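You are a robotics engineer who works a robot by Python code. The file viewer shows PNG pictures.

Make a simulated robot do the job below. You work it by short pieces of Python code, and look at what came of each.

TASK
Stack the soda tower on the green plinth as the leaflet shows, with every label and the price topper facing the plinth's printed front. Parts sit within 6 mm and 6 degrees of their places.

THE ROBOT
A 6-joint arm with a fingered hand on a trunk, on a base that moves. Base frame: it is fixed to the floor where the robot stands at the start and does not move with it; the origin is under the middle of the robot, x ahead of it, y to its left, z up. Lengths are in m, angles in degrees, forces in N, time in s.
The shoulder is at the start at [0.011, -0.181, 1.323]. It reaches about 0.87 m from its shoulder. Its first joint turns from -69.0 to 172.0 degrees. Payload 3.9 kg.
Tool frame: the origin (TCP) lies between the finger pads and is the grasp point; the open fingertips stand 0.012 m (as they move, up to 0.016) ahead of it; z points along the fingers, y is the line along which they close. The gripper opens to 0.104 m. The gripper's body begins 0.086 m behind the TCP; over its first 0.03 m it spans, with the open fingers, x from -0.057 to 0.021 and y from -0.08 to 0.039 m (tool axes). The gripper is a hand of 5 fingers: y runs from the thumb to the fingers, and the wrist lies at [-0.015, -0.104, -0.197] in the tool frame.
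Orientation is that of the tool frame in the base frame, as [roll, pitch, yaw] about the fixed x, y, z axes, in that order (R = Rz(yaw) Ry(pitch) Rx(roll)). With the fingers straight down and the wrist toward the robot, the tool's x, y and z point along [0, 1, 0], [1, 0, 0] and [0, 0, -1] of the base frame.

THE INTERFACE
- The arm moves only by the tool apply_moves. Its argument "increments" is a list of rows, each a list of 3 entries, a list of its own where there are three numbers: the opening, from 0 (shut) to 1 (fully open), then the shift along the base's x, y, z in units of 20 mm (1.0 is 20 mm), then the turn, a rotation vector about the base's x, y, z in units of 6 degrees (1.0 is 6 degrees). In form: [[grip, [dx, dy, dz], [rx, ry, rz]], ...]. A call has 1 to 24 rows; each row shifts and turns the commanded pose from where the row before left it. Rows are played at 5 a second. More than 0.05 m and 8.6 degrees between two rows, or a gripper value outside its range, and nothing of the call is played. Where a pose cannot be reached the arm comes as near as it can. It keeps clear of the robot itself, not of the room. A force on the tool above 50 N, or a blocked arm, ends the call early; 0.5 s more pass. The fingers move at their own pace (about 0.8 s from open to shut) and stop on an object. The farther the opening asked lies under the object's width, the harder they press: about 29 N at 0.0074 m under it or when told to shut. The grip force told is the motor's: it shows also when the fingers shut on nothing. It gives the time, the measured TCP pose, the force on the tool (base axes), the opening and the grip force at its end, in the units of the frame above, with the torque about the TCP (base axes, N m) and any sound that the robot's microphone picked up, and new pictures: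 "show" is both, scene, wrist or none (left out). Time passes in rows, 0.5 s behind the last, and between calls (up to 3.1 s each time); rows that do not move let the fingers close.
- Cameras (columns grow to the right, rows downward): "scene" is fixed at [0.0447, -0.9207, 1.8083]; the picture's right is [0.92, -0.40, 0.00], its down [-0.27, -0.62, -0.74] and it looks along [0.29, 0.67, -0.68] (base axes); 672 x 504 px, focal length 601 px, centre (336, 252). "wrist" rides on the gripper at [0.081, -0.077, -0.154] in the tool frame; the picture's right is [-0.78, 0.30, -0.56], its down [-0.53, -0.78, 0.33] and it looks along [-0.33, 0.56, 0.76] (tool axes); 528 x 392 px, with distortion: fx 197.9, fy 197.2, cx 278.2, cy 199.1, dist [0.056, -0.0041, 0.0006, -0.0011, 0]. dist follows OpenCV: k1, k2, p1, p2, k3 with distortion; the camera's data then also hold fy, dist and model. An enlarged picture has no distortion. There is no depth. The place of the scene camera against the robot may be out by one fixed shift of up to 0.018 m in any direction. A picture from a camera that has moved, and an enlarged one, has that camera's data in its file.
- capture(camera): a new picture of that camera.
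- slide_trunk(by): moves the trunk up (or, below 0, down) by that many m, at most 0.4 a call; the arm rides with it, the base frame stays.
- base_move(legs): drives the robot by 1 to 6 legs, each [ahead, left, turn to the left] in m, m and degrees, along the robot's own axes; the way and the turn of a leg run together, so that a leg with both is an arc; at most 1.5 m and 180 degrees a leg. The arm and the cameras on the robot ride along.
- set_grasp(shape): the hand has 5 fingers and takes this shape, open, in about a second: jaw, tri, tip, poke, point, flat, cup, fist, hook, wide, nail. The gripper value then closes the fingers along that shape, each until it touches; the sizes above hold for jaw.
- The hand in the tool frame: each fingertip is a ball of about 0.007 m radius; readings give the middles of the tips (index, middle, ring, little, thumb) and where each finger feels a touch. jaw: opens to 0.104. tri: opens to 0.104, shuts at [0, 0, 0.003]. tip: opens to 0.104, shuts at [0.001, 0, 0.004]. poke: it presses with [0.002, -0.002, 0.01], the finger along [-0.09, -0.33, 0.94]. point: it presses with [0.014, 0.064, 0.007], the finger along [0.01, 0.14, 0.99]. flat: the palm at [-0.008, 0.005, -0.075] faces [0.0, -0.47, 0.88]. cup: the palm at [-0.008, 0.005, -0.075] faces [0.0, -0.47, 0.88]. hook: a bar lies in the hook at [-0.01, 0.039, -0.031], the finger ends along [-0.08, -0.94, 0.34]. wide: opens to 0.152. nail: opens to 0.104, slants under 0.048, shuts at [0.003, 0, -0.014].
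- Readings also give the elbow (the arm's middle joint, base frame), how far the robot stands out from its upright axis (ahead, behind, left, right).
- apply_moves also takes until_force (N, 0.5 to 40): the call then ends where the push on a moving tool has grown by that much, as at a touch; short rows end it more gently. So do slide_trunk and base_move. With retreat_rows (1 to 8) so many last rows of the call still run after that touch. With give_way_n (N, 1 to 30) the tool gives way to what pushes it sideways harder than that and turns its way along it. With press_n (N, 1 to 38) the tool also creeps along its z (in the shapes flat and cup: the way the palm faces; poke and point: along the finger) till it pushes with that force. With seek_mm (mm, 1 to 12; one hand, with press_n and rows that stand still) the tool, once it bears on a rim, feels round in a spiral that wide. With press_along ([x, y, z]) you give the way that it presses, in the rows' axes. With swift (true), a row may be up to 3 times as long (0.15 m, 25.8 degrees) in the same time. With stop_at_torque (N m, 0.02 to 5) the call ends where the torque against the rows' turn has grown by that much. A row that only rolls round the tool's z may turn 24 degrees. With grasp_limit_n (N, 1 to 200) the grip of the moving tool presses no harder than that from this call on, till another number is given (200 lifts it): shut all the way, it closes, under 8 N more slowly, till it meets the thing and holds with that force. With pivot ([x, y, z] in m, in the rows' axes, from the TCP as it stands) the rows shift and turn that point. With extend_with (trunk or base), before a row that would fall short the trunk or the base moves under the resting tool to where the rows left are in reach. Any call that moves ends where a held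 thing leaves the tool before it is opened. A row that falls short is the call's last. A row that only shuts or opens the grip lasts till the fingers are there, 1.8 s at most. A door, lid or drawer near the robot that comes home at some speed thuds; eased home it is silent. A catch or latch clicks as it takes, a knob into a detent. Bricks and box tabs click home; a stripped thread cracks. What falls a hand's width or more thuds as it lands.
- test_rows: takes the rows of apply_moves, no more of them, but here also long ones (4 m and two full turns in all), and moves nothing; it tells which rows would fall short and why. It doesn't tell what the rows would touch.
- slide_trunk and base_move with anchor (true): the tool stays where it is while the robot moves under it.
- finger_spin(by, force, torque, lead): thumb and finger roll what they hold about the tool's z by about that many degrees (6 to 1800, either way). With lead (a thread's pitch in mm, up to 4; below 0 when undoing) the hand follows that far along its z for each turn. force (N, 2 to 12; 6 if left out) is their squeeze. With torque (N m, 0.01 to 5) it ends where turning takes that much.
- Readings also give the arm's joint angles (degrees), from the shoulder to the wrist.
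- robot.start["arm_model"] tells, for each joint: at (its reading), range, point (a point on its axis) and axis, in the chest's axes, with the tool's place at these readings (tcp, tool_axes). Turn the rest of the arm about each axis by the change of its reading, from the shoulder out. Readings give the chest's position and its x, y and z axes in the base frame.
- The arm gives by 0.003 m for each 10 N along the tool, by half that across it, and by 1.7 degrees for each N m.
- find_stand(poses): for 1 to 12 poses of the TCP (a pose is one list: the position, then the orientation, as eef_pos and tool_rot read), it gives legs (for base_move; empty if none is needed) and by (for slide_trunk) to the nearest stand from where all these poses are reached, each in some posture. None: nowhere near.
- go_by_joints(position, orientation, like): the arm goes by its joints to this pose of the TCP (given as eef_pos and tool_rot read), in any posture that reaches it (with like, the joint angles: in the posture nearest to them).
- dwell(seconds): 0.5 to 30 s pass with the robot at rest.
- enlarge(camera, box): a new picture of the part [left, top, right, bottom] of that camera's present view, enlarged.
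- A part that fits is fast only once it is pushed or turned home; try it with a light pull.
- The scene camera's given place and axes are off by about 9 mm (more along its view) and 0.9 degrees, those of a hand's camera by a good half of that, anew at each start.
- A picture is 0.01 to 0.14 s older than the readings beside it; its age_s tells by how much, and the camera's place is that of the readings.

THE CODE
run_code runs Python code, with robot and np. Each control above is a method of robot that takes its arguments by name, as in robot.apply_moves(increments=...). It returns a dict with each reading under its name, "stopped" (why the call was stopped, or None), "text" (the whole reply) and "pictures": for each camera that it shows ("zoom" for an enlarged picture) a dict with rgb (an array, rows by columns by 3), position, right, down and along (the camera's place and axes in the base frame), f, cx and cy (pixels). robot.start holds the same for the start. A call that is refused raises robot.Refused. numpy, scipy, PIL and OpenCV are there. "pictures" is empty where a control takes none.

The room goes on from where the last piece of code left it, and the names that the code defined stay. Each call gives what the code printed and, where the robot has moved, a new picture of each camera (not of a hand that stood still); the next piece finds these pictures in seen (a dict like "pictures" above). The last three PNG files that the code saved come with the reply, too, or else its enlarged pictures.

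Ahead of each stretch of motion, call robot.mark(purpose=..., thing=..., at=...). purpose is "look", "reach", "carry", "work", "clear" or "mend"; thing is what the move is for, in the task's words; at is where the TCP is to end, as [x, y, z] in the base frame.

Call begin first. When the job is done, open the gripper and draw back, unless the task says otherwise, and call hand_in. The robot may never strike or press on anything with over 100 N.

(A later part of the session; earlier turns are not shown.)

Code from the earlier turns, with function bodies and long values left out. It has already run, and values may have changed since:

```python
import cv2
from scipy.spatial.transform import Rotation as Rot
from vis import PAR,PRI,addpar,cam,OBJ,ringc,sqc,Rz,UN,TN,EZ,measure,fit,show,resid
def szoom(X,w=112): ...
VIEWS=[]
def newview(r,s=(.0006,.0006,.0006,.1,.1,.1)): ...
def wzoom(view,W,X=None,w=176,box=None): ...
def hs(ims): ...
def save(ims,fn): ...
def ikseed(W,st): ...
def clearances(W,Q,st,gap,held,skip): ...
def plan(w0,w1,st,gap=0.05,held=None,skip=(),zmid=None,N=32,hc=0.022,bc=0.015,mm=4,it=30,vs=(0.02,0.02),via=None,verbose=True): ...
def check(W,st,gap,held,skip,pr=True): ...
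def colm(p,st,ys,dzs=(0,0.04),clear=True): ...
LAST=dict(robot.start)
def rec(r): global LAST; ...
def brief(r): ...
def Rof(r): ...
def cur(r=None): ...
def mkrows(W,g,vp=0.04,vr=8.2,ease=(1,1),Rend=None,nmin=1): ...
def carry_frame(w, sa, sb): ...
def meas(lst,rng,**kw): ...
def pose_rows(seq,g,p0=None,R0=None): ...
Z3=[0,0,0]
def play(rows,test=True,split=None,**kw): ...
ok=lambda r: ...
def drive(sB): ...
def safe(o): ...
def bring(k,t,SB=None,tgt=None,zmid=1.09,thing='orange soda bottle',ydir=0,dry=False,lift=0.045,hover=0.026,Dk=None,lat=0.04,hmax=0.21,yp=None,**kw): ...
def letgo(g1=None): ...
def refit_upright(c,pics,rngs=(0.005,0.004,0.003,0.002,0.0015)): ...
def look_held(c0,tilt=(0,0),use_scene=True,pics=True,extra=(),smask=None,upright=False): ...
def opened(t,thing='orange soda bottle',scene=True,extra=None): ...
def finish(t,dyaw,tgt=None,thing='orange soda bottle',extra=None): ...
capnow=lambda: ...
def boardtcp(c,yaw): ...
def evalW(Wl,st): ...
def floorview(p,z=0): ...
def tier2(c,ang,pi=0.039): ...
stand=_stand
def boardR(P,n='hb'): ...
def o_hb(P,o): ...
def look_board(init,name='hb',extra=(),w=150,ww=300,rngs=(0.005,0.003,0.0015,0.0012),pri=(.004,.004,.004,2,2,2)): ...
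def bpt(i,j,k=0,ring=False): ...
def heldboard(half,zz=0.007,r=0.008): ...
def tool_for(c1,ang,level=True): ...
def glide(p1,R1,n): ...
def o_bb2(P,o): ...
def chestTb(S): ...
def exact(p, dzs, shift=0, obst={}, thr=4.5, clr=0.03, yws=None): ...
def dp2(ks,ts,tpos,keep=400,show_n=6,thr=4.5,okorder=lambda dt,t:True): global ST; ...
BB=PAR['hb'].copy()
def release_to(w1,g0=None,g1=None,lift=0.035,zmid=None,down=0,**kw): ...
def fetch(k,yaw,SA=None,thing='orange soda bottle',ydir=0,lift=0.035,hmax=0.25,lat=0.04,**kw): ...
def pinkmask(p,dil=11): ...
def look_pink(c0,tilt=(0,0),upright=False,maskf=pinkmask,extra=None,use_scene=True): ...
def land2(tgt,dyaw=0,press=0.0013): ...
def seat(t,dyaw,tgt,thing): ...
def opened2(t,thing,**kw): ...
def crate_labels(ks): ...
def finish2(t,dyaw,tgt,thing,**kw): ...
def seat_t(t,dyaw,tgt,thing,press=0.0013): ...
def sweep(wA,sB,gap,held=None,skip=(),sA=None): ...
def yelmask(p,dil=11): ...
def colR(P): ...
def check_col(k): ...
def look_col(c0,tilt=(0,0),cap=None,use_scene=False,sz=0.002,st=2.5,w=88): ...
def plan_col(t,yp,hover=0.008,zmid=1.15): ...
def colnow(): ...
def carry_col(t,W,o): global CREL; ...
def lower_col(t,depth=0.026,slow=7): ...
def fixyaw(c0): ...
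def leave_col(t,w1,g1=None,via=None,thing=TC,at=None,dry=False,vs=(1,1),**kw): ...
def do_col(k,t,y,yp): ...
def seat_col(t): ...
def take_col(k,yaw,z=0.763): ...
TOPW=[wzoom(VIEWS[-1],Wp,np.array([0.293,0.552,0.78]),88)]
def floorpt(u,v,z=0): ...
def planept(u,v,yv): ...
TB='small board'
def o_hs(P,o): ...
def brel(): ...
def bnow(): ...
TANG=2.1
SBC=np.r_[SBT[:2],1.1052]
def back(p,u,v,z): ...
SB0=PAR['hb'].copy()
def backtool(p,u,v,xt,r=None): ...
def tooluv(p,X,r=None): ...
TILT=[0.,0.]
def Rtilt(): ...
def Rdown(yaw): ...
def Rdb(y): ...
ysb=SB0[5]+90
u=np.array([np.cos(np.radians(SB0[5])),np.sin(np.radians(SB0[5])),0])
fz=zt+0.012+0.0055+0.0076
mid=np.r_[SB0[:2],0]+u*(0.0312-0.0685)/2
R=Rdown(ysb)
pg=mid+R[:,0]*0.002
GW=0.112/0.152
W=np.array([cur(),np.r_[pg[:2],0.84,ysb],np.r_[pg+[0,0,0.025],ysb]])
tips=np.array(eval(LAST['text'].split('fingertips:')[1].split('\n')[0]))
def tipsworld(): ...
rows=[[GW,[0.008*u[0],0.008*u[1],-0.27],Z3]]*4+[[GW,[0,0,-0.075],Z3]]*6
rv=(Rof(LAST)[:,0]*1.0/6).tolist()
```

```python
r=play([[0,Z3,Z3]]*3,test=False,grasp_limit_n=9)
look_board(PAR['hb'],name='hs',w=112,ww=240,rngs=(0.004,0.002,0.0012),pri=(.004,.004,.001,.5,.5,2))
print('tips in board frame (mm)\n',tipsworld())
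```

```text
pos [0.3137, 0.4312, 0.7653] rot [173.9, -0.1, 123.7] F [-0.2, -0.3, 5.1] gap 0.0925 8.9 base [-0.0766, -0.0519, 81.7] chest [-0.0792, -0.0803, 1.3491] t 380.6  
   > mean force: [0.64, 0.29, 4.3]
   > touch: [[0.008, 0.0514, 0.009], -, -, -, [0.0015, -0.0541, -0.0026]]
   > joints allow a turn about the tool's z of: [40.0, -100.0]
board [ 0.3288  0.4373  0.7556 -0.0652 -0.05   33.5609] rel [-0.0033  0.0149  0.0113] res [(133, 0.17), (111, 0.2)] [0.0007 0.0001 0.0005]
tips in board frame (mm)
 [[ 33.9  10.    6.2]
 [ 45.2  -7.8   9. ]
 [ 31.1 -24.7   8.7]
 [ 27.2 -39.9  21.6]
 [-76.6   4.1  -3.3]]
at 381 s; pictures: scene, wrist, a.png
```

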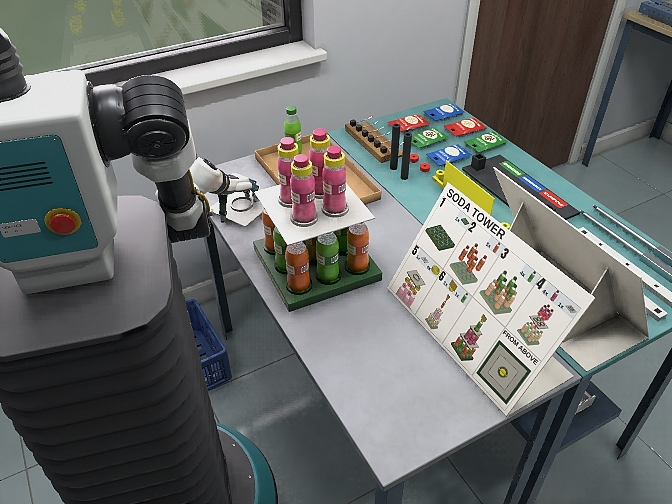

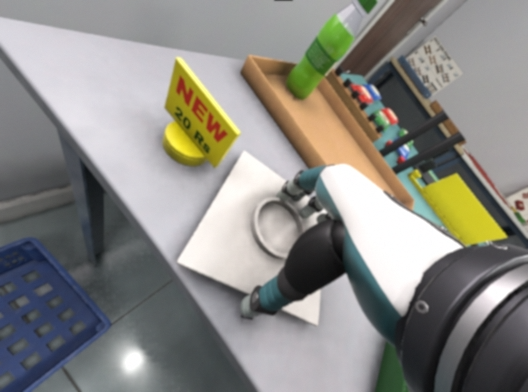

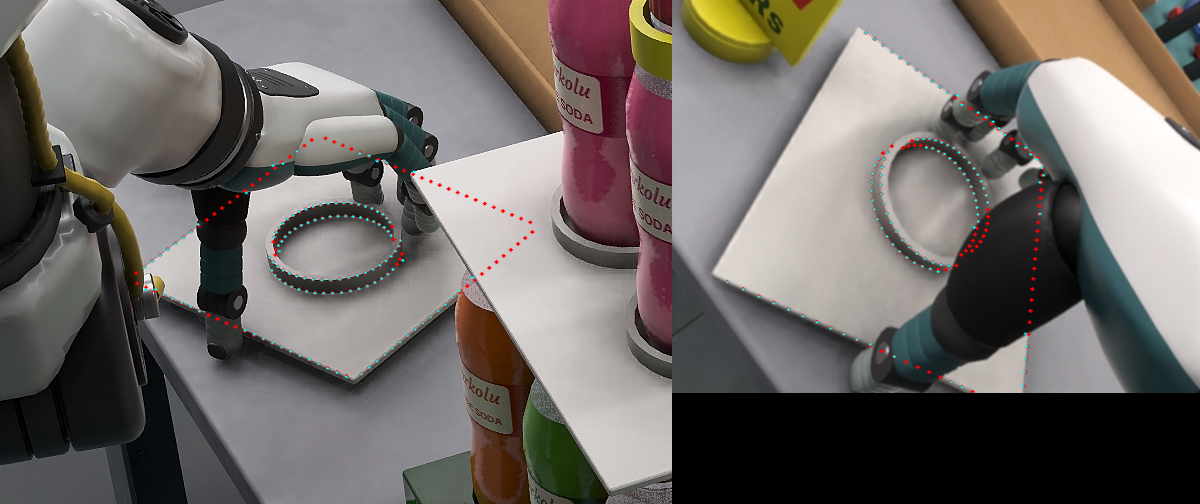

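```python
g1=0.109/0.152
r=play([[g1,[0,0,0.165],Z3],[g1,Z3,Z3],[0,Z3,Z3],[0,Z3,Z3],[0,Z3,Z3]],test=False,grasp_limit_n=4)
look_board(PAR['hb'],name='hs',w=112,ww=240,rngs=(0.004,0.002,0.0012),pri=(.004,.004,.001,.5,.5,2))
print('tips in board frame (mm)\n',tipsworld())
```

```text
pos [0.3141, 0.4292, 0.7688] rot [174.7, -0.1, 123.8] F [0.2, -0.1, 3.2] gap 0.0974 0.1 base [-0.0766, -0.0519, 81.7] chest [-0.0789, -0.08, 1.3491] t 382.4  
   > mean force: [0.07, -0.05, 2.19]
   > touch: [-, [-0.0101, 0.0549, 0.0113], -, -, [-0.0003, -0.053, 0.0007]]
   > joints allow a turn about the tool's z of: [40.0, -110.0]
board [ 0.3296  0.4368  0.7558 -0.0004 -0.062  33.7959] rel [-0.0023  0.0158  0.0145] res [(130, 0.21), (113, 0.25)] [-0.0004  0.0001 -0.0003]
tips in board frame (mm)
 [[ 36.1   8.4   8.2]
 [ 37.2  -8.6   9. ]
 [ 27.4 -25.7  12.1]
 [ 23.7 -40.7  24.2]
 [-76.9   2.7   1.1]]
at 382 s; pictures: scene, wrist, a.png
```

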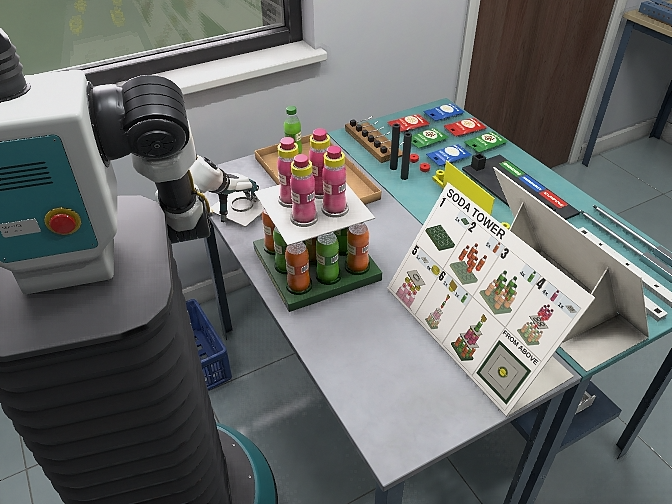

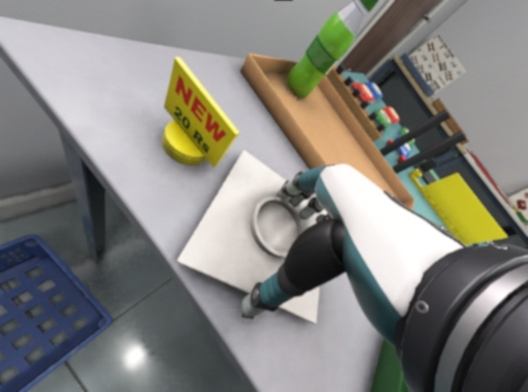

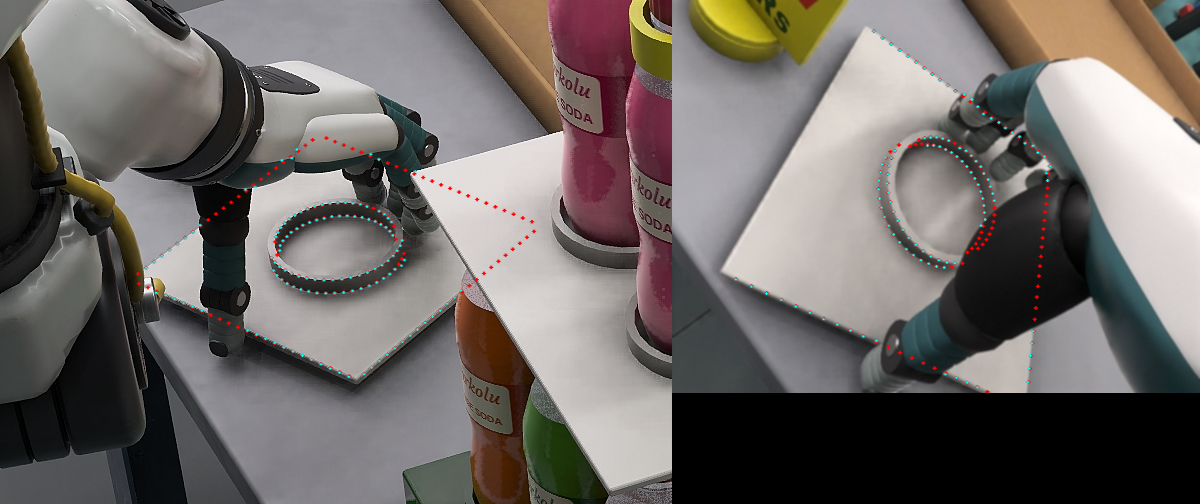

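```python
rv=(Rof(LAST)[:,0]*-0.7/6).tolist()
r=play([[0,[0,0,-0.11],rv],[0,[0,0,-0.11],rv],[0,[0,0,-0.04],Z3],[0,Z3,Z3]],test=False,grasp_limit_n=4)
print('tips in board frame (mm)\n',tipsworld())
r=play([[0,Z3,Z3]]*2,test=False,grasp_limit_n=9)
look_board(PAR['hb'],name='hs',w=112,ww=240,rngs=(0.004,0.002,0.0012),pri=(.004,.004,.001,.5,.5,2))
print('tips in board frame (mm)\n',tipsworld())
```

```text
pos [0.3148, 0.4294, 0.7665] rot [172.8, 0.0, 123.7] F [-0.6, -1.6, 10.2] gap 0.0961 4.1 base [-0.0766, -0.0519, 81.7] chest [-0.0805, -0.0816, 1.3499] t 383.7  
   > touch: [[0.0045, 0.0463, 0.0039], [-0.0106, 0.0533, 0.0111], -, -, [-0.0004, -0.0541, -0.0022]]
   > joints allow a turn about the tool's z of: [40.0, -110.0]
tips in board frame (mm)
 [[ 35.1   8.3   7.6]
 [ 35.1  -8.9   8.1]
 [ 27.8 -26.   11.3]
 [ 26.  -40.9  23.6]
 [-75.9   1.4  -3.1]]
pos [0.3143, 0.4295, 0.7668] rot [173.1, 0.0, 123.8] F [-1.2, -1.6, 10.5] gap 0.0934 9.0 base [-0.0766, -0.0519, 81.7] chest [-0.0807, -0.0816, 1.3499] t 384.5  
   > mean force: [-0.81, -1.46, 9.79]
   > touch: [[0.0042, 0.0462, 0.004], [-0.0099, 0.053, 0.0102], [-0.0257, 0.0394, 0.0012], -, [0.0005, -0.0527, -0.0021]]
   > joints allow a turn about the tool's z of: [40.0, -110.0]
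board [ 0.3297  0.4373  0.7554 -0.0539 -0.05   33.7784] rel [-0.0021  0.0156  0.0133] res [(130, 0.17), (114, 0.26)] [0.0002 0.     0.0004]
tips in board frame (mm)
 [[ 32.6   7.9   7.5]
 [ 35.3 -10.3   9.4]
 [ 26.9 -26.   11.1]
 [ 26.5 -40.4  24.8]
 [-76.6   1.4  -2.1]]
at 385 s; pictures: scene, wrist, a.png
```

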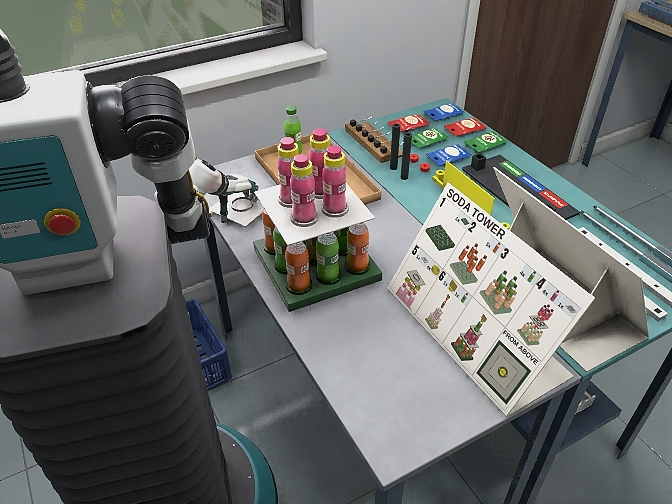

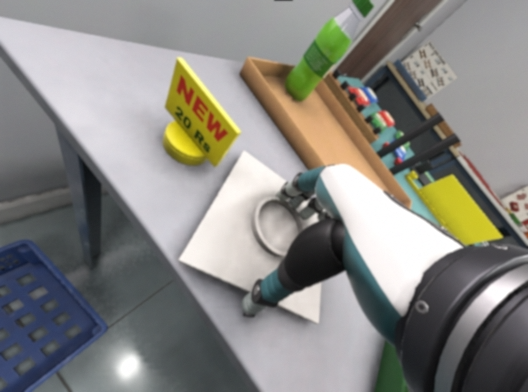

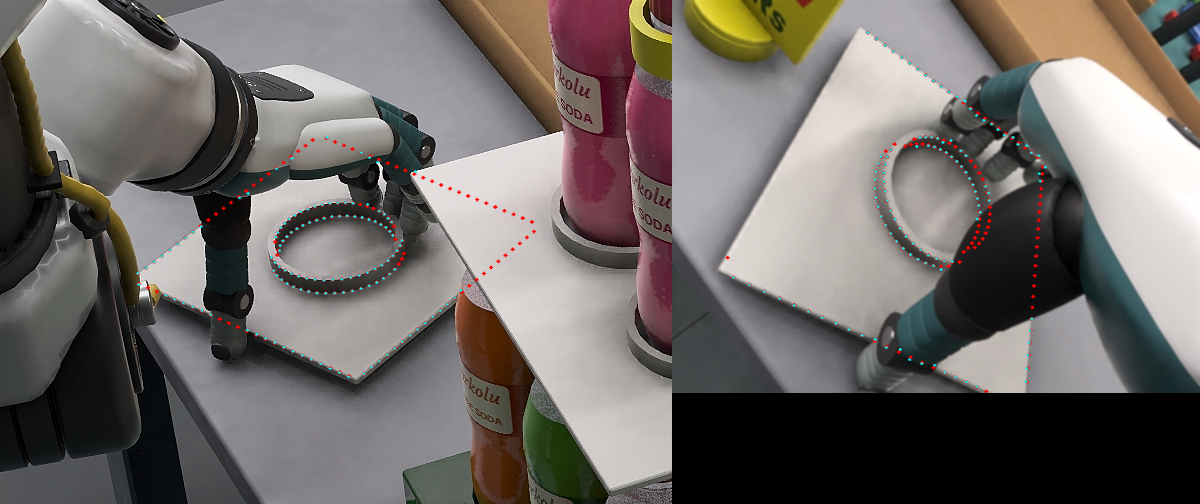

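```python
def relw(init):
    # board in the hand, from the wrist camera alone (no reading noise)
    Wp=robot.capture(camera='wrist')['pictures']['wrist'];newview(LAST);keep=PAR['hb'].copy();addpar('hb',init,(.004,.004,.004,2,2,2));p=wzoom(VIEWS[-1],Wp,np.array(init[:3]),200)
    for rng in (0.003,0.0015,0.001): O=meas([(p,'hs')],rng,thr=3);fit(O,['hb'],it=3)
    R=Rof(LAST);c=R.T@(PAR['hb'][:3]-LAST['eef_pos']);e=Rot.from_matrix(Rot.from_euler('xyz',[180,0,90],degrees=True).as_matrix().T.T@(R.T@boardR(PAR))).as_euler('xyz',degrees=True)
    print('in hand (mm, deg)',(c*1000).round(2),e.round(2),len(O[0]['idx']));PAR['hb']=keep;return p
p0_=relw(PAR['hb'])
robot.mark(purpose='carry',thing=TB,at=(SBC+[0,0,0.012]).tolist())
r=play([[0,[0,0,v],Z3] for v in (0.0,0.15,0.2,0.25,0.15)],test=False,grasp_limit_n=5.5)
look_board(PAR['hb']+[0,0,0.012,0,0,0],name='hs',w=112,ww=240,rngs=(0.005,0.003,0.002,0.0012));print(tipsworld())
p1_=relw(PAR['hb'])
r=rec(robot.dwell(seconds=4));brief(r)
p2_=relw(PAR['hb']);print(tipsworld())
save(hs([p1_['rgb'],p2_['rgb']]),'b.png')
```

```text
in hand (mm, deg) [-2.   15.41 13.8 ] [0.05 6.89 0.11] 99
pos [0.312, 0.4293, 0.7743] rot [173.8, 0.0, 123.7] F [-0.2, 0.5, -1.1] gap 0.0973 5.5 base [-0.0765, -0.0519, 81.7] chest [-0.0796, -0.0802, 1.3498] t 385.9  
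   > touch: [[0.0041, 0.0453, 0.0028], [-0.009, 0.0466, 0.004], -, -, [0.0003, -0.0533, -0.0013]]
   > joints allow a turn about the tool's z of: [50.0, -110.0]
board [ 0.329   0.4357  0.7633  1.2313  1.9134 33.7874] rel [-0.0041  0.0164  0.0129] res [(129, 0.2), (107, 0.25)] [-0.0003  0.0005  0.0007]
[[ 31.9  10.1   6.7]
 [ 31.4  -6.1   7.8]
 [ 26.2 -23.6  11.6]
 [ 25.7 -37.5  25.8]
 [-76.7   4.6  -5. ]]
in hand (mm, deg) [-4.91 16.41 13.78] [2.07 7.15 0.23] 95
pos [0.3121, 0.4296, 0.7744] rot [173.8, 0.0, 123.8] F [-0.2, 0.3, -1.5] gap 0.0971 5.2 base [-0.0766, -0.0519, 81.7] chest [-0.0796, -0.0801, 1.3498] t 389.9  
   > mean force: [0.02, -0.04, -0.96]
   > touch: [[0.0049, 0.0448, 0.0032], [-0.0092, 0.0455, 0.0045], -, -, [0.0, -0.0527, -0.0003]]
in hand (mm, deg) [-5.21 16.59 14.17] [1.83 6.93 0.3 ] 96
[[ 32.1  11.1   6.1]
 [ 31.7  -5.9   7.9]
 [ 26.5 -23.3  11.7]
 [ 26.  -37.2  25.9]
 [-77.1   4.6  -3.2]]
at 390 s; pictures: scene, wrist, a.png, b.png
```

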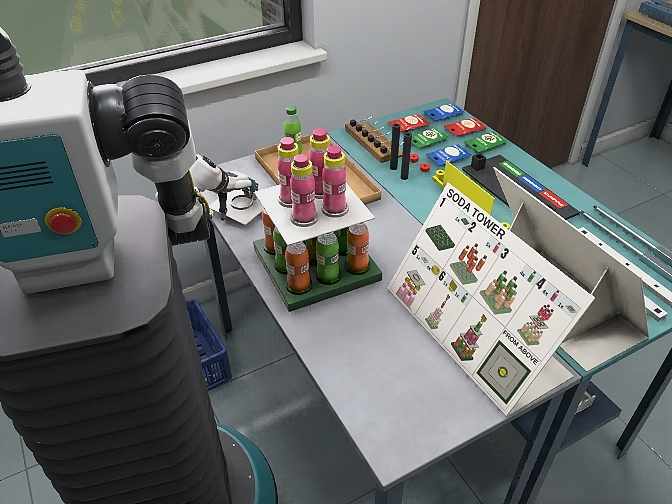

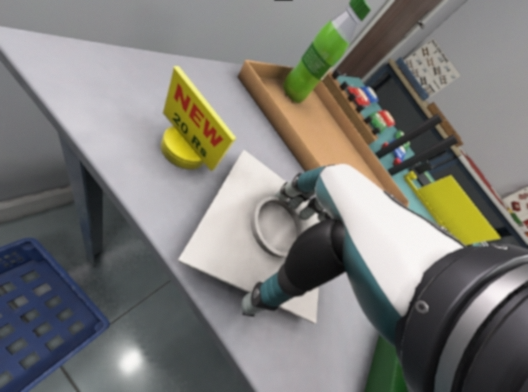

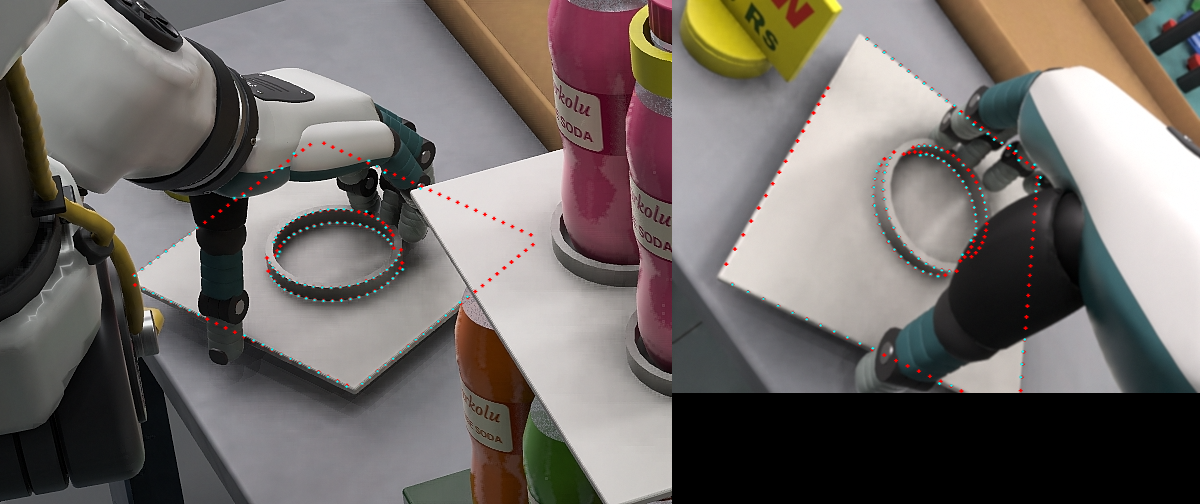

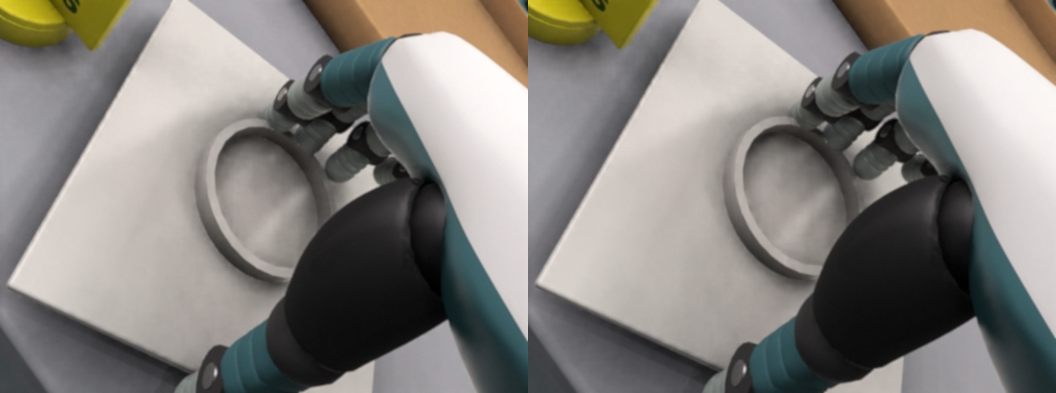

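```python
Wp=robot.capture(camera='wrist')['pictures']['wrist'];newview(LAST)
a=wzoom(VIEWS[-1],Wp,None,box=[262,168,350,233]);b=wzoom(VIEWS[-1],Wp,None,box=[215,270,303,335])
s_=szoom(np.array(LAST['eef_pos'])+[0,0,0.0],66)
save(hs([a['rgb'],b['rgb']]),'a.png');save(s_['rgb'],'b.png')
```

```text
at 390 s; pictures: a.png, b.png
```

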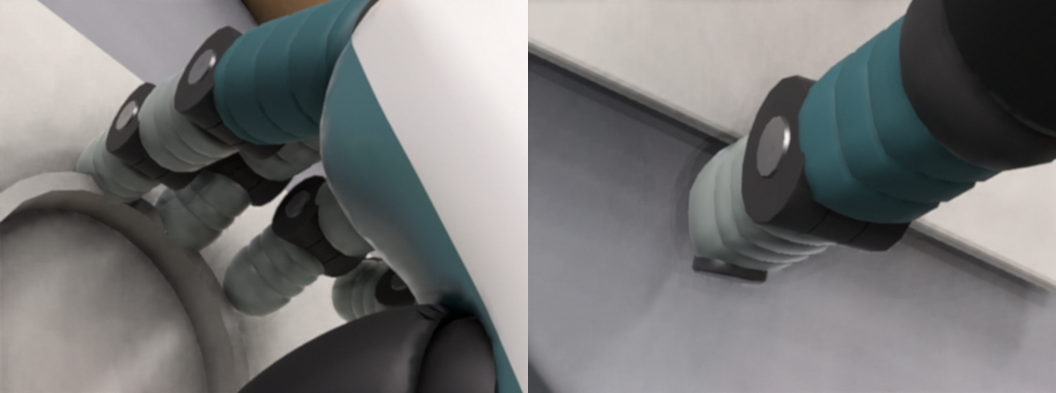

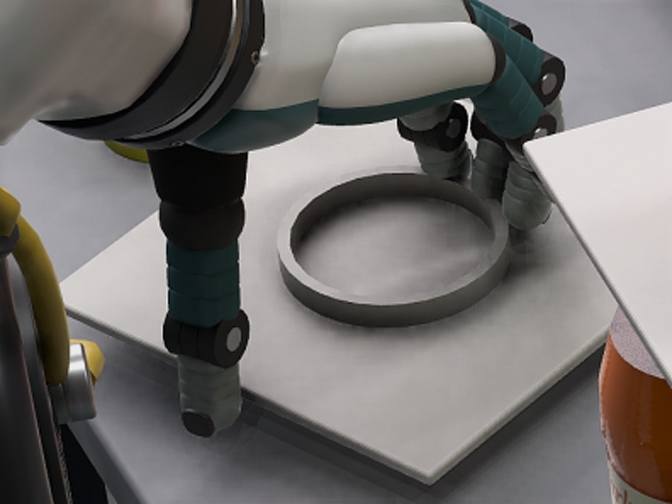

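```python
look_board(PAR['hb'],name='hs',w=112,ww=240,rngs=(0.003,0.002,0.0012));BREL=brel()
R1=Rz(TANG)@BREL[1].T;e=Rot.from_matrix(R1).as_euler('xyz',degrees=True);print('tool at the end',e)
yp=e[2];Rt=(Rot.from_euler('xyz',[180,0,yp],degrees=True).as_matrix().T@R1);tt=Rot.from_matrix(Rt).as_euler('xyz',degrees=True);print(tt);TILT[:]=tt[:2]
g=np.linspace(-0.0605,0.0605,6);HELD_SB=np.array([np.r_[BREL[0]+BREL[1]@[a,b,-0.006],0.009] for a in g for b in g])
for SBs in [(-0.1,-0.2,66),(-0.1,-0.2,62),(-0.1,-0.17,62)]:
    wp=np.r_[SBC+[0,0,0.036]-Rdown(yp)@BREL[0],yp];print(SBs,colm(wp[:3],SBs+(stand()[3],),[yp],(0,-0.036)))
    wA=carry_frame(wp,stand(),SBs+(stand()[3],));print(wA);sweep(wA,SBs,0.1,HELD_SB)
SBs=(-0.1,-0.2,66);wA=carry_frame(wp,stand(),SBs+(stand()[3],))
c1=cur()+[0,0,0.06,0]
W=plan(c1,wA,stand(),0.1,HELD_SB,(),via=[(c1+wA)/2],vs=(1,0),bc=0.035);print(W[::4])
r=play(mkrows(np.array([cur(),c1]),0,vp=0.02))
p3_=relw(bnow())
```

```text
board [ 0.3291  0.4361  0.7635  0.848   1.6517 33.9166] rel [-0.0041  0.0165  0.0128] res [(128, 0.21), (103, 0.28)] [-0.0003  0.0007  0.0008]
tool at the end [172.899    1.6235  91.9706]
[-7.101  -1.6235  0.    ]
(-0.1, -0.2, 66) [7.8469]
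[  0.3278   0.4111   1.1517 107.6706]
sweep arm/hand/held [0.149 0.036 0.025] base ok True ik [0.] margin 7.8 ends [ 0.415  0.136  1.152 91.971]
(-0.1, -0.2, 62) [6.8769]
[  0.2945   0.4382   1.1517 111.6706]
sweep arm/hand/held [0.153 0.037 0.025] base ok True ik [0.] margin 8.0 ends [ 0.415  0.136  1.152 91.971]
(-0.1, -0.17, 62) [7.8137]
[  0.3046   0.4099   1.1517 111.6706]
sweep arm/hand/held [0.153 0.037 0.025] base ok True ik [0.] margin 8.7 ends [ 0.415  0.136  1.152 91.971]
{'ik': 0.0, 'margin': 7.847, 'arm': 0.108, 'hand': 0.07, 'held': 0.016, 'trunk': 0.033, 'dq': 5.366, 'len': 0.318, 'ztop': 1.152} at (np.int64(96), np.int64(3))
[[  0.3121   0.4296   0.8344 123.8   ]
 [  0.314    0.4293   0.916  119.155 ]
 [  0.3162   0.4274   0.9596 116.8878]
 [  0.3182   0.4248   0.994  115.2042]
 [  0.3201   0.4221   1.0261 113.6636]
 [  0.3221   0.4193   1.0576 112.1578]
 [  0.324    0.4166   1.089  110.6606]
 [  0.3259   0.4138   1.1204 109.1654]
 [  0.3278   0.4111   1.1517 107.6706]]
pos [0.3134, 0.429, 0.836] rot [172.6, 1.4, 123.7] F [-0.2, 0.7, -0.9] gap 0.0972 5.8 base [-0.0766, -0.0519, 81.7] chest [-0.0796, -0.0801, 1.3498] t 391.3  
   > touch: [[0.005, 0.0442, 0.0033], [-0.009, 0.0463, 0.0041], -, -, [-0.0002, -0.0537, -0.0016]]
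   > joints allow a turn about the tool's z of: [70.0, -140.0]
in hand (mm, deg) [-6.89 16.38 15.87] [1.36 6.37 0.3 ] 61
at 391 s; pictures: scene, wrist, a.png
```

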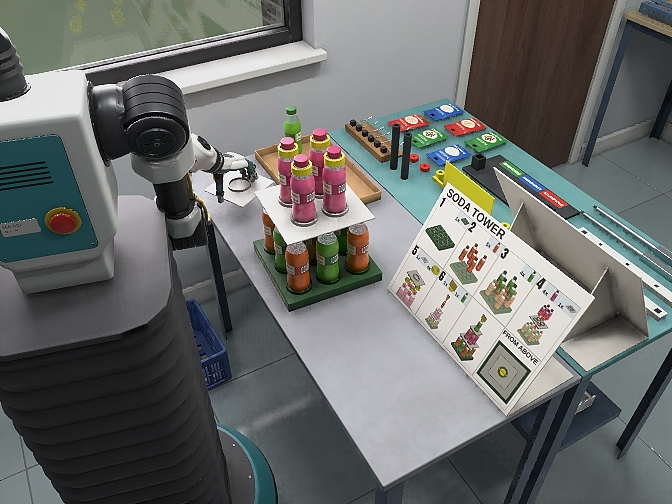

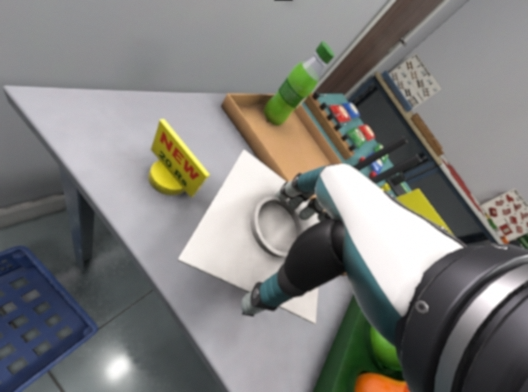

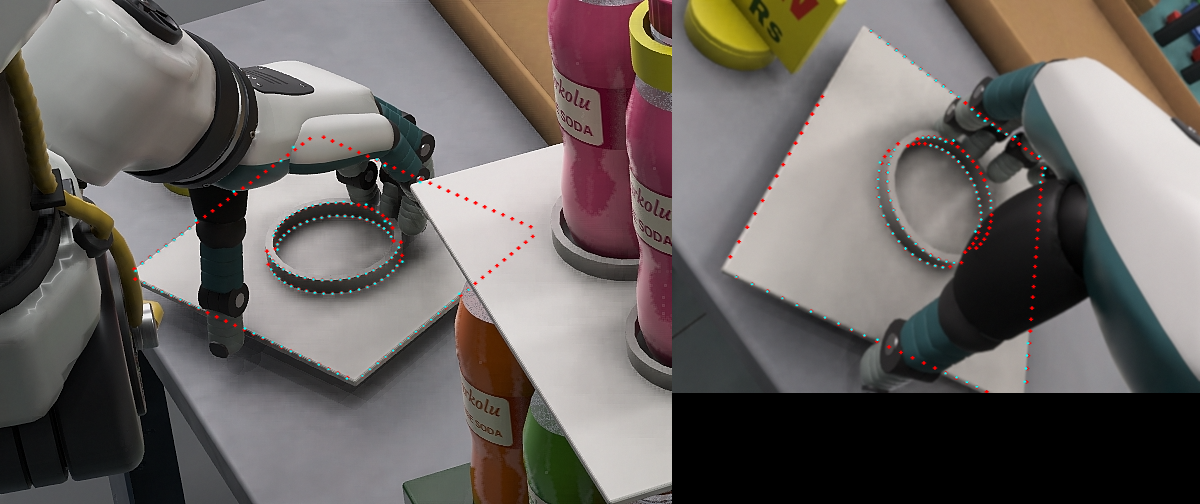

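```python
look_board(bnow(),name='hs',w=112,ww=240,rngs=(0.003,0.002,0.0012))
Wp=robot.capture(camera='wrist')['pictures']['wrist']
a2=wzoom(VIEWS[-1],Wp,None,box=[262,168,350,233]);b2=wzoom(VIEWS[-1],Wp,None,box=[215,270,303,335])
def blend(p,q):
    g=lambda i:cv2.cvtColor(i['rgb'],cv2.COLOR_RGB2GRAY).astype(float);A,B=g(p),g(q);B=B*A.mean()/B.mean();return np.clip(np.dstack([A,B,B]),0,255).astype(np.uint8)
save(np.vstack([hs([a2['rgb'],b2['rgb']]),hs([blend(a,a2),blend(b,b2)])]),'b.png')
Wd=W;Q,e=ikseed(Wd,stand());print(clearances(Wd,Q,stand(),0.1,HELD_SB,())[2].min(1).round(3))
```

```text
board [ 0.3292  0.4352  0.8246  0.3763  0.0863 33.6725] rel [-0.0034  0.015   0.0135] res [(150, 0.33), (68, 0.73)] [-0.0011  0.0007  0.0006]
[0.016 0.034 0.053 0.07  0.084 0.096 0.107 0.106 0.105 0.105 0.105 0.106 0.107 0.109 0.111 0.114 0.117 0.121 0.125 0.129 0.134 0.139 0.144 0.149
 0.155 0.156 0.157 0.158 0.159 0.161 0.163 0.164 0.164]
at 391 s; pictures: a.png, b.png
```

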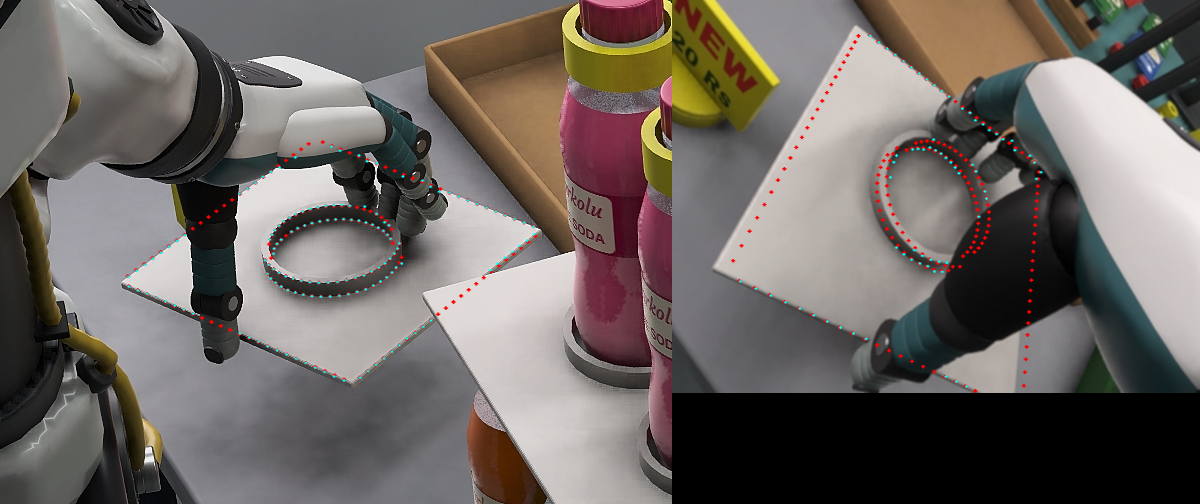

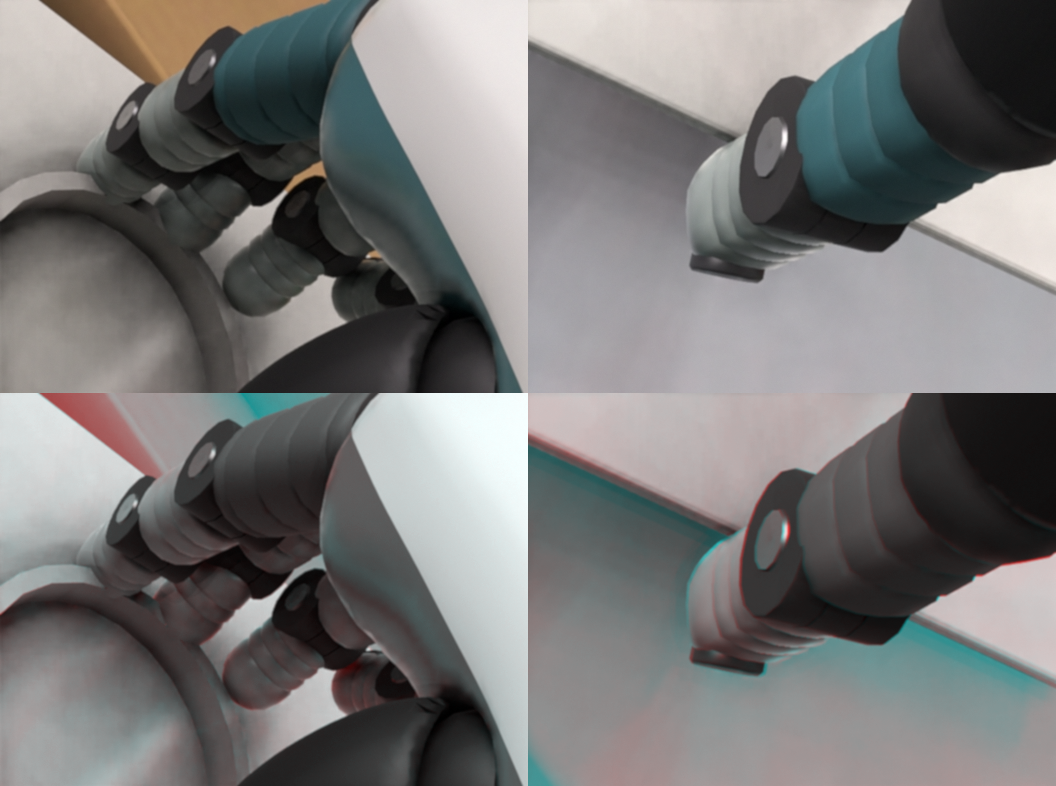

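```python
def camrel(p,r):
    R=Rof(r);return R.T@(np.array(p['position'])-r['eef_pos']),R.T@np.array(p['along']),R.T@np.array(p['right'])
print(camrel(Wp,LAST));print(camrel(p2_,[v for v in VIEWS if v[0]==p2_['view']][0][1]));print(camrel(p1_,[v for v in VIEWS if v[0]==p1_['view']][0][1]))
print(BREL[0],bnow(),Wp.keys(),Wp.get('age_s'))
addpar('hb',bnow(),(.004,.004,.004,2,2,2));newview(LAST);p=wzoom(VIEWS[-1],Wp,PAR['hb'][:3],240);save(show(p,['hs'],s=1),'a.png')
```

```text
(array([ 0.0825, -0.0761, -0.1533]), array([-0.3332,  0.5553,  0.7619]), array([-0.7762,  0.2971, -0.5561]))
(array([ 0.0784, -0.0755, -0.154 ]), array([-0.3342,  0.5565,  0.7607]), array([-0.7763,  0.2952, -0.557 ]))
(array([ 0.0782, -0.0756, -0.1541]), array([-0.3329,  0.5569,  0.7609]), array([-0.7762,  0.2964, -0.5565]))
[-0.0041  0.0165  0.0128] [ 0.3308  0.4354  0.8256  0.3518 -0.1246 33.8367] dict_keys(['position', 'right', 'down', 'along', 'f', 'cx', 'cy', 'fy', 'dist', 'model', 'age_s', 'rgb']) 0.041
at 391 s; pictures: a.png
```

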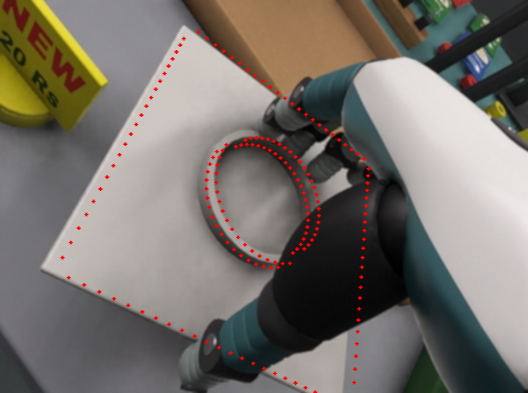

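```python
CAMREL=np.array([0.0784,-0.0755,-0.154])
def look_board2(init,extra=(),w=112,ww=240,rngs=(0.004,0.003,0.002,0.0012),pri=(.004,.004,.004,2,2,2),name='hs'):
    Wp=robot.capture(camera='wrist')['pictures']['wrist'];newview(LAST,(.002,.002,.002,.2,.2,.2));vn=VIEWS[-1][0]
    PAR[vn][:3]=np.array(LAST['eef_pos'])+Rof(LAST)@CAMREL-Wp['position']
    addpar('hb',init,pri);c=np.array(init[:3])
    s_=szoom(c,w);p=wzoom(VIEWS[-1],Wp,c,ww);ref=[(wzoom(VIEWS[-1],Wp,X,w_),n) for X,w_,n in extra]
    for rng in rngs:
        O=meas([(s_,name),(p,name)]+ref,rng,thr=3);sd=fit(O,['hb',vn],it=3)
    print('board',PAR['hb'],'rel',Rof(LAST).T@(PAR['hb'][:3]-LAST['eef_pos']),'res',[(len(o['idx']),round(float(np.median(np.abs(resid(o,PAR)))),2)) for o in O],PAR[vn][:3],'sd',sd['hb'])
    save([show(s_,[name],O,s=1),show(p,[name],O,s=1)],'a.png');return s_,p
def contacts():
    Wp=robot.capture(camera='wrist')['pictures']['wrist'];newview(LAST)
    a2=wzoom(VIEWS[-1],Wp,None,box=[262,168,350,233]);b2=wzoom(VIEWS[-1],Wp,None,box=[215,270,303,335]);save(hs([blend(a,a2),blend(b,b2)]),'b.png')
look_board2(bnow())
wA=carry_frame(wp,stand(),SBs+(stand()[3],))
r=play(mkrows(np.array([cur(),np.r_[cur()[:2],0.9,cur()[3]-2],wA]),0,vp=0.024))
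if ok(r): look_board2(bnow());contacts()
```

```text
board [ 0.3296  0.4375  0.8231  0.5967 -0.1824 33.682 ] rel [-0.0016  0.0164  0.0152] res [(151, 0.28), (105, 0.26)] [ 0.0008 -0.0003  0.0001] sd [0.0003 0.0014 0.001  0.1907 0.2113 0.2576]
pos [0.3275, 0.4112, 1.1523] rot [173.0, 1.8, 107.8] F [-0.2, 0.4, -0.2] gap 0.0949 5.0 base [-0.0766, -0.0519, 81.7] chest [-0.0783, -0.0797, 1.3494] t 395.6  
   > touch: [[0.0041, 0.0461, 0.0031], [-0.009, 0.0463, 0.0032], -, -, [-0.0001, -0.0535, 0.001]]
   > joints allow a turn about the tool's z of: [20.0, -120.0]
board [ 0.3453  0.4133  1.1392 -0.8594 -0.9115 17.009 ] rel [-0.003   0.0159  0.0152] res [(163, 0.43), (95, 0.36)] [ 0.0004 -0.0001  0.0003] sd [0.0004 0.0015 0.0008 0.1455 0.1716 0.2485]
at 396 s; pictures: scene, wrist, a.png, b.png
```

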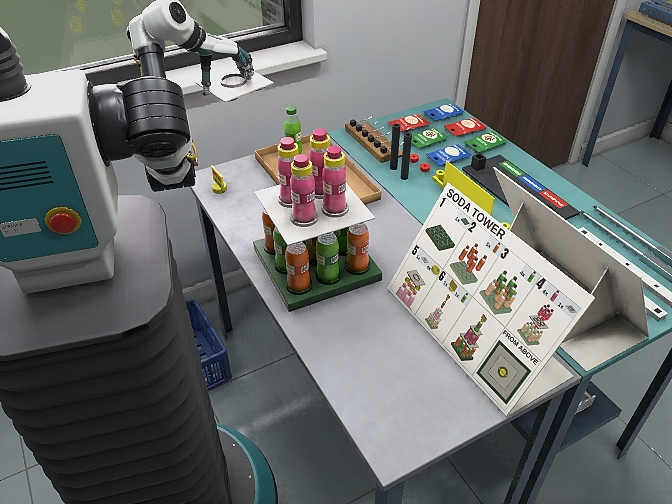

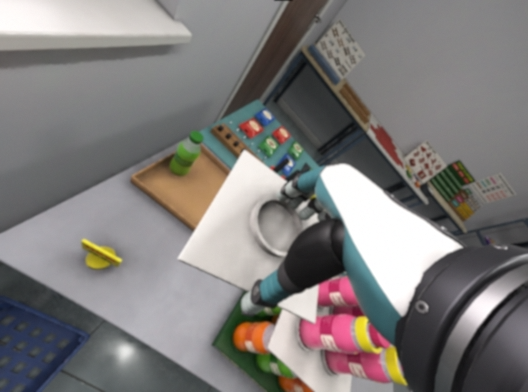

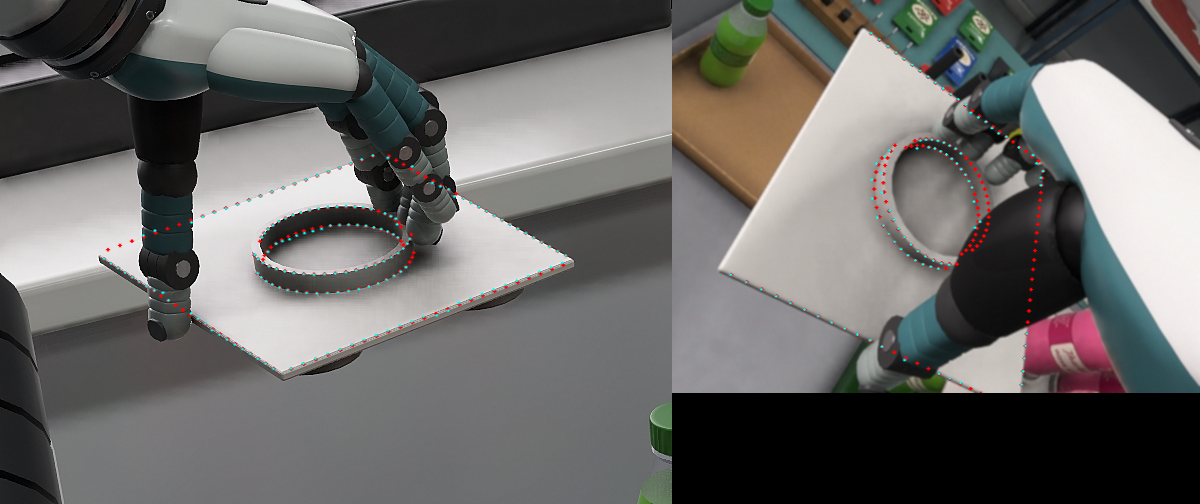

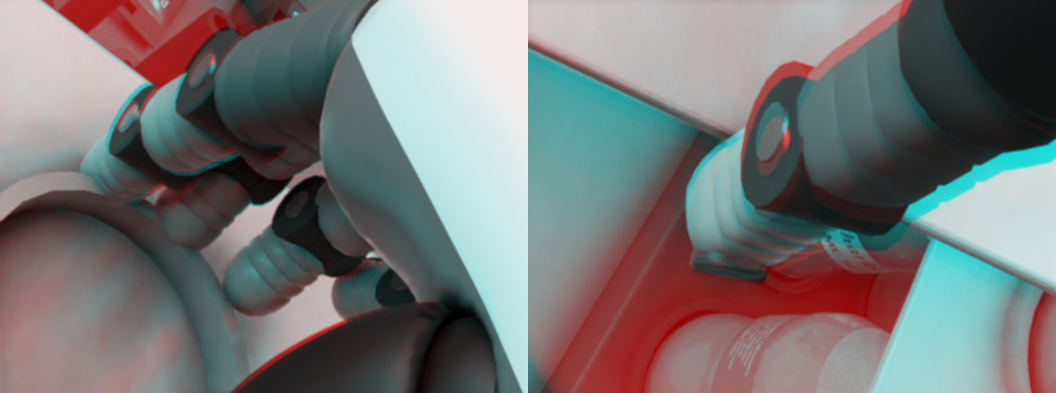

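```python
Wp=robot.capture(camera='wrist')['pictures']['wrist'];newview(LAST)
sw=wzoom(VIEWS[-1],Wp,None,box=[130,0,240,82]);ss=robot.enlarge(camera='scene',box=[250,20,362,104])['pictures']['zoom'];ss['cam']='scene';save([ss['rgb'],sw['rgb']],'c.png')
TOPW.append(wzoom(VIEWS[-1],Wp,np.array([0.293,0.552,0.78]),88))
BREL=brel()
r=drive(SBs)
if ok(r): look_board2(bnow(),extra=[(BB[:3],300,'bb2')]);contacts()
```

```text
pos [0.4136, 0.1367, 1.1515] rot [172.9, 1.8, 92.3] F [-0.9, -0.3, -0.9] gap 0.0935 5.4 base [-0.0992, -0.2, 66.6] chest [-0.1095, -0.227, 1.3495] t 397.7  
   > touch: [[0.0051, 0.0447, 0.0028], [-0.009, 0.0455, 0.0036], -, -, [0.0002, -0.0538, 0.0007]]
gaps 0.294 0.206
board [ 0.4319  0.1363  1.1373 -1.5466 -1.4263  1.502 ] rel [-0.0007  0.0164  0.0164] res [(159, 0.49), (93, 0.7), (119, 0.9)] [ 0.0008 -0.0014 -0.0018] sd [0.0003 0.0006 0.0004 0.1339 0.1602 0.2008]
at 398 s; pictures: scene, wrist, c.png, a.png, b.png
```

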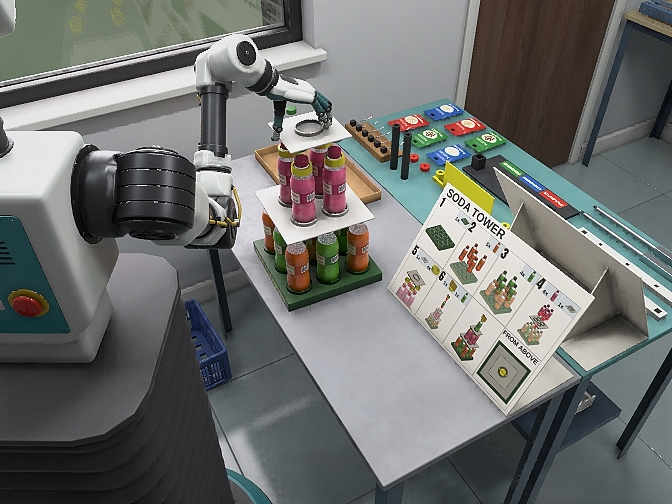

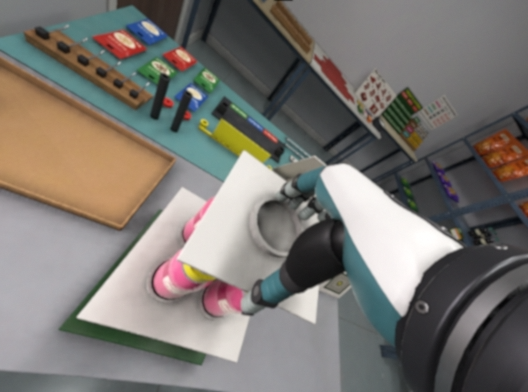

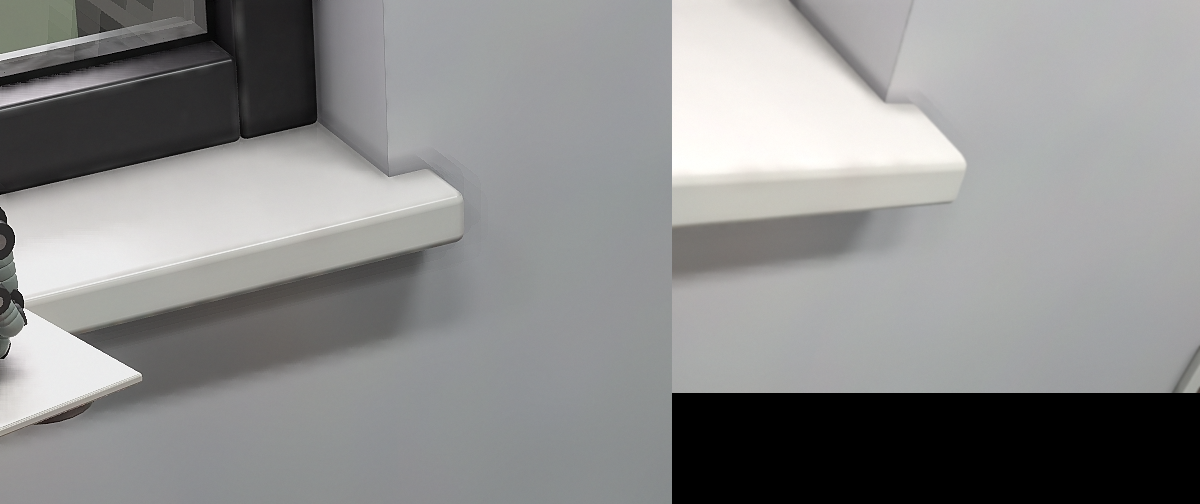

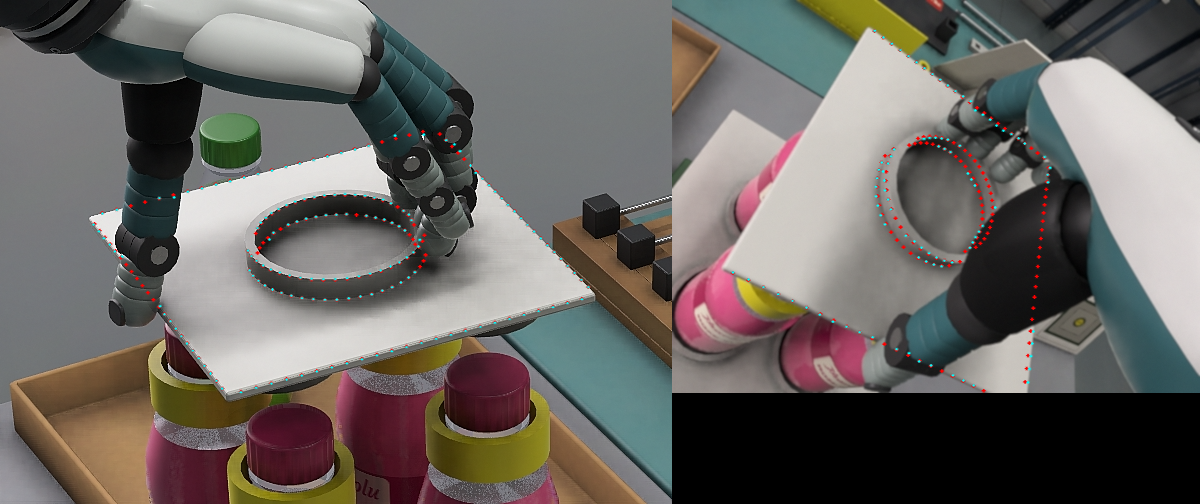

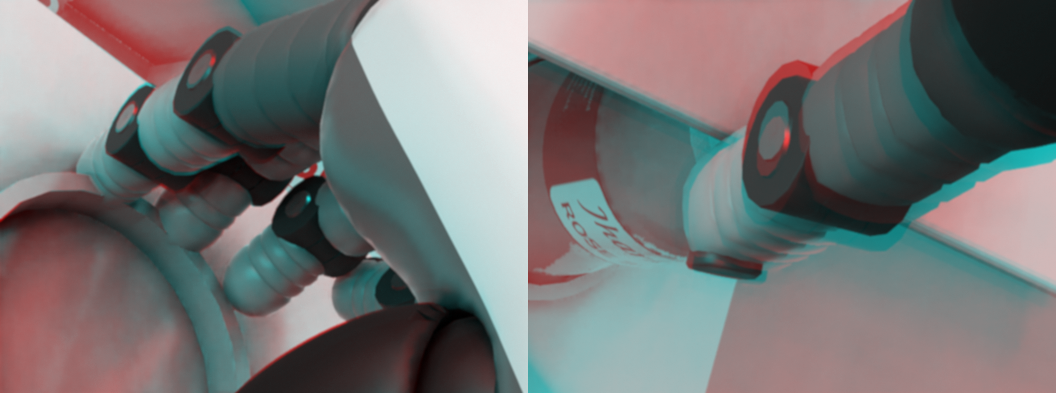

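```python
TANG=2.35
p1,R1=tool_for(SBC+[0,0,0.0135],TANG);BREL=brel()
r=play(pose_rows(glide(p1,R1,3),0),test=False)
s_,w_=look_board2(bnow(),extra=[(BB[:3],300,'bb2')],rngs=(0.003,0.002,0.0012));print('off',((PAR['hb'][:3]-SBC)*1000).round(1));contacts()
```

```text
pos [0.4152, 0.1335, 1.134] rot [174.3, 0.1, 93.1] F [0.4, 0.1, -1.9] gap 0.0906 6.1 base [-0.0992, -0.1998, 66.6] chest [-0.1091, -0.2266, 1.3495] t 398.6  
   > touch: [[0.0043, 0.045, 0.0039], [-0.0091, 0.0464, 0.0023], -, -, [0.0002, -0.0524, -0.0001]]
   > joints allow a turn about the tool's z of: [20.0, -130.0]
board [0.4341 0.1353 1.119  0.0479 0.6042 2.2438] rel [0.0008 0.0174 0.0168] res [(155, 0.48), (76, 1.12), (82, 0.89)] [ 0.0013 -0.      0.    ] sd [0.0003 0.0006 0.0004 0.1445 0.1763 0.2237]
off [ 1.5  2.7 13.8]
at 399 s; pictures: scene, wrist, a.png, b.png
```

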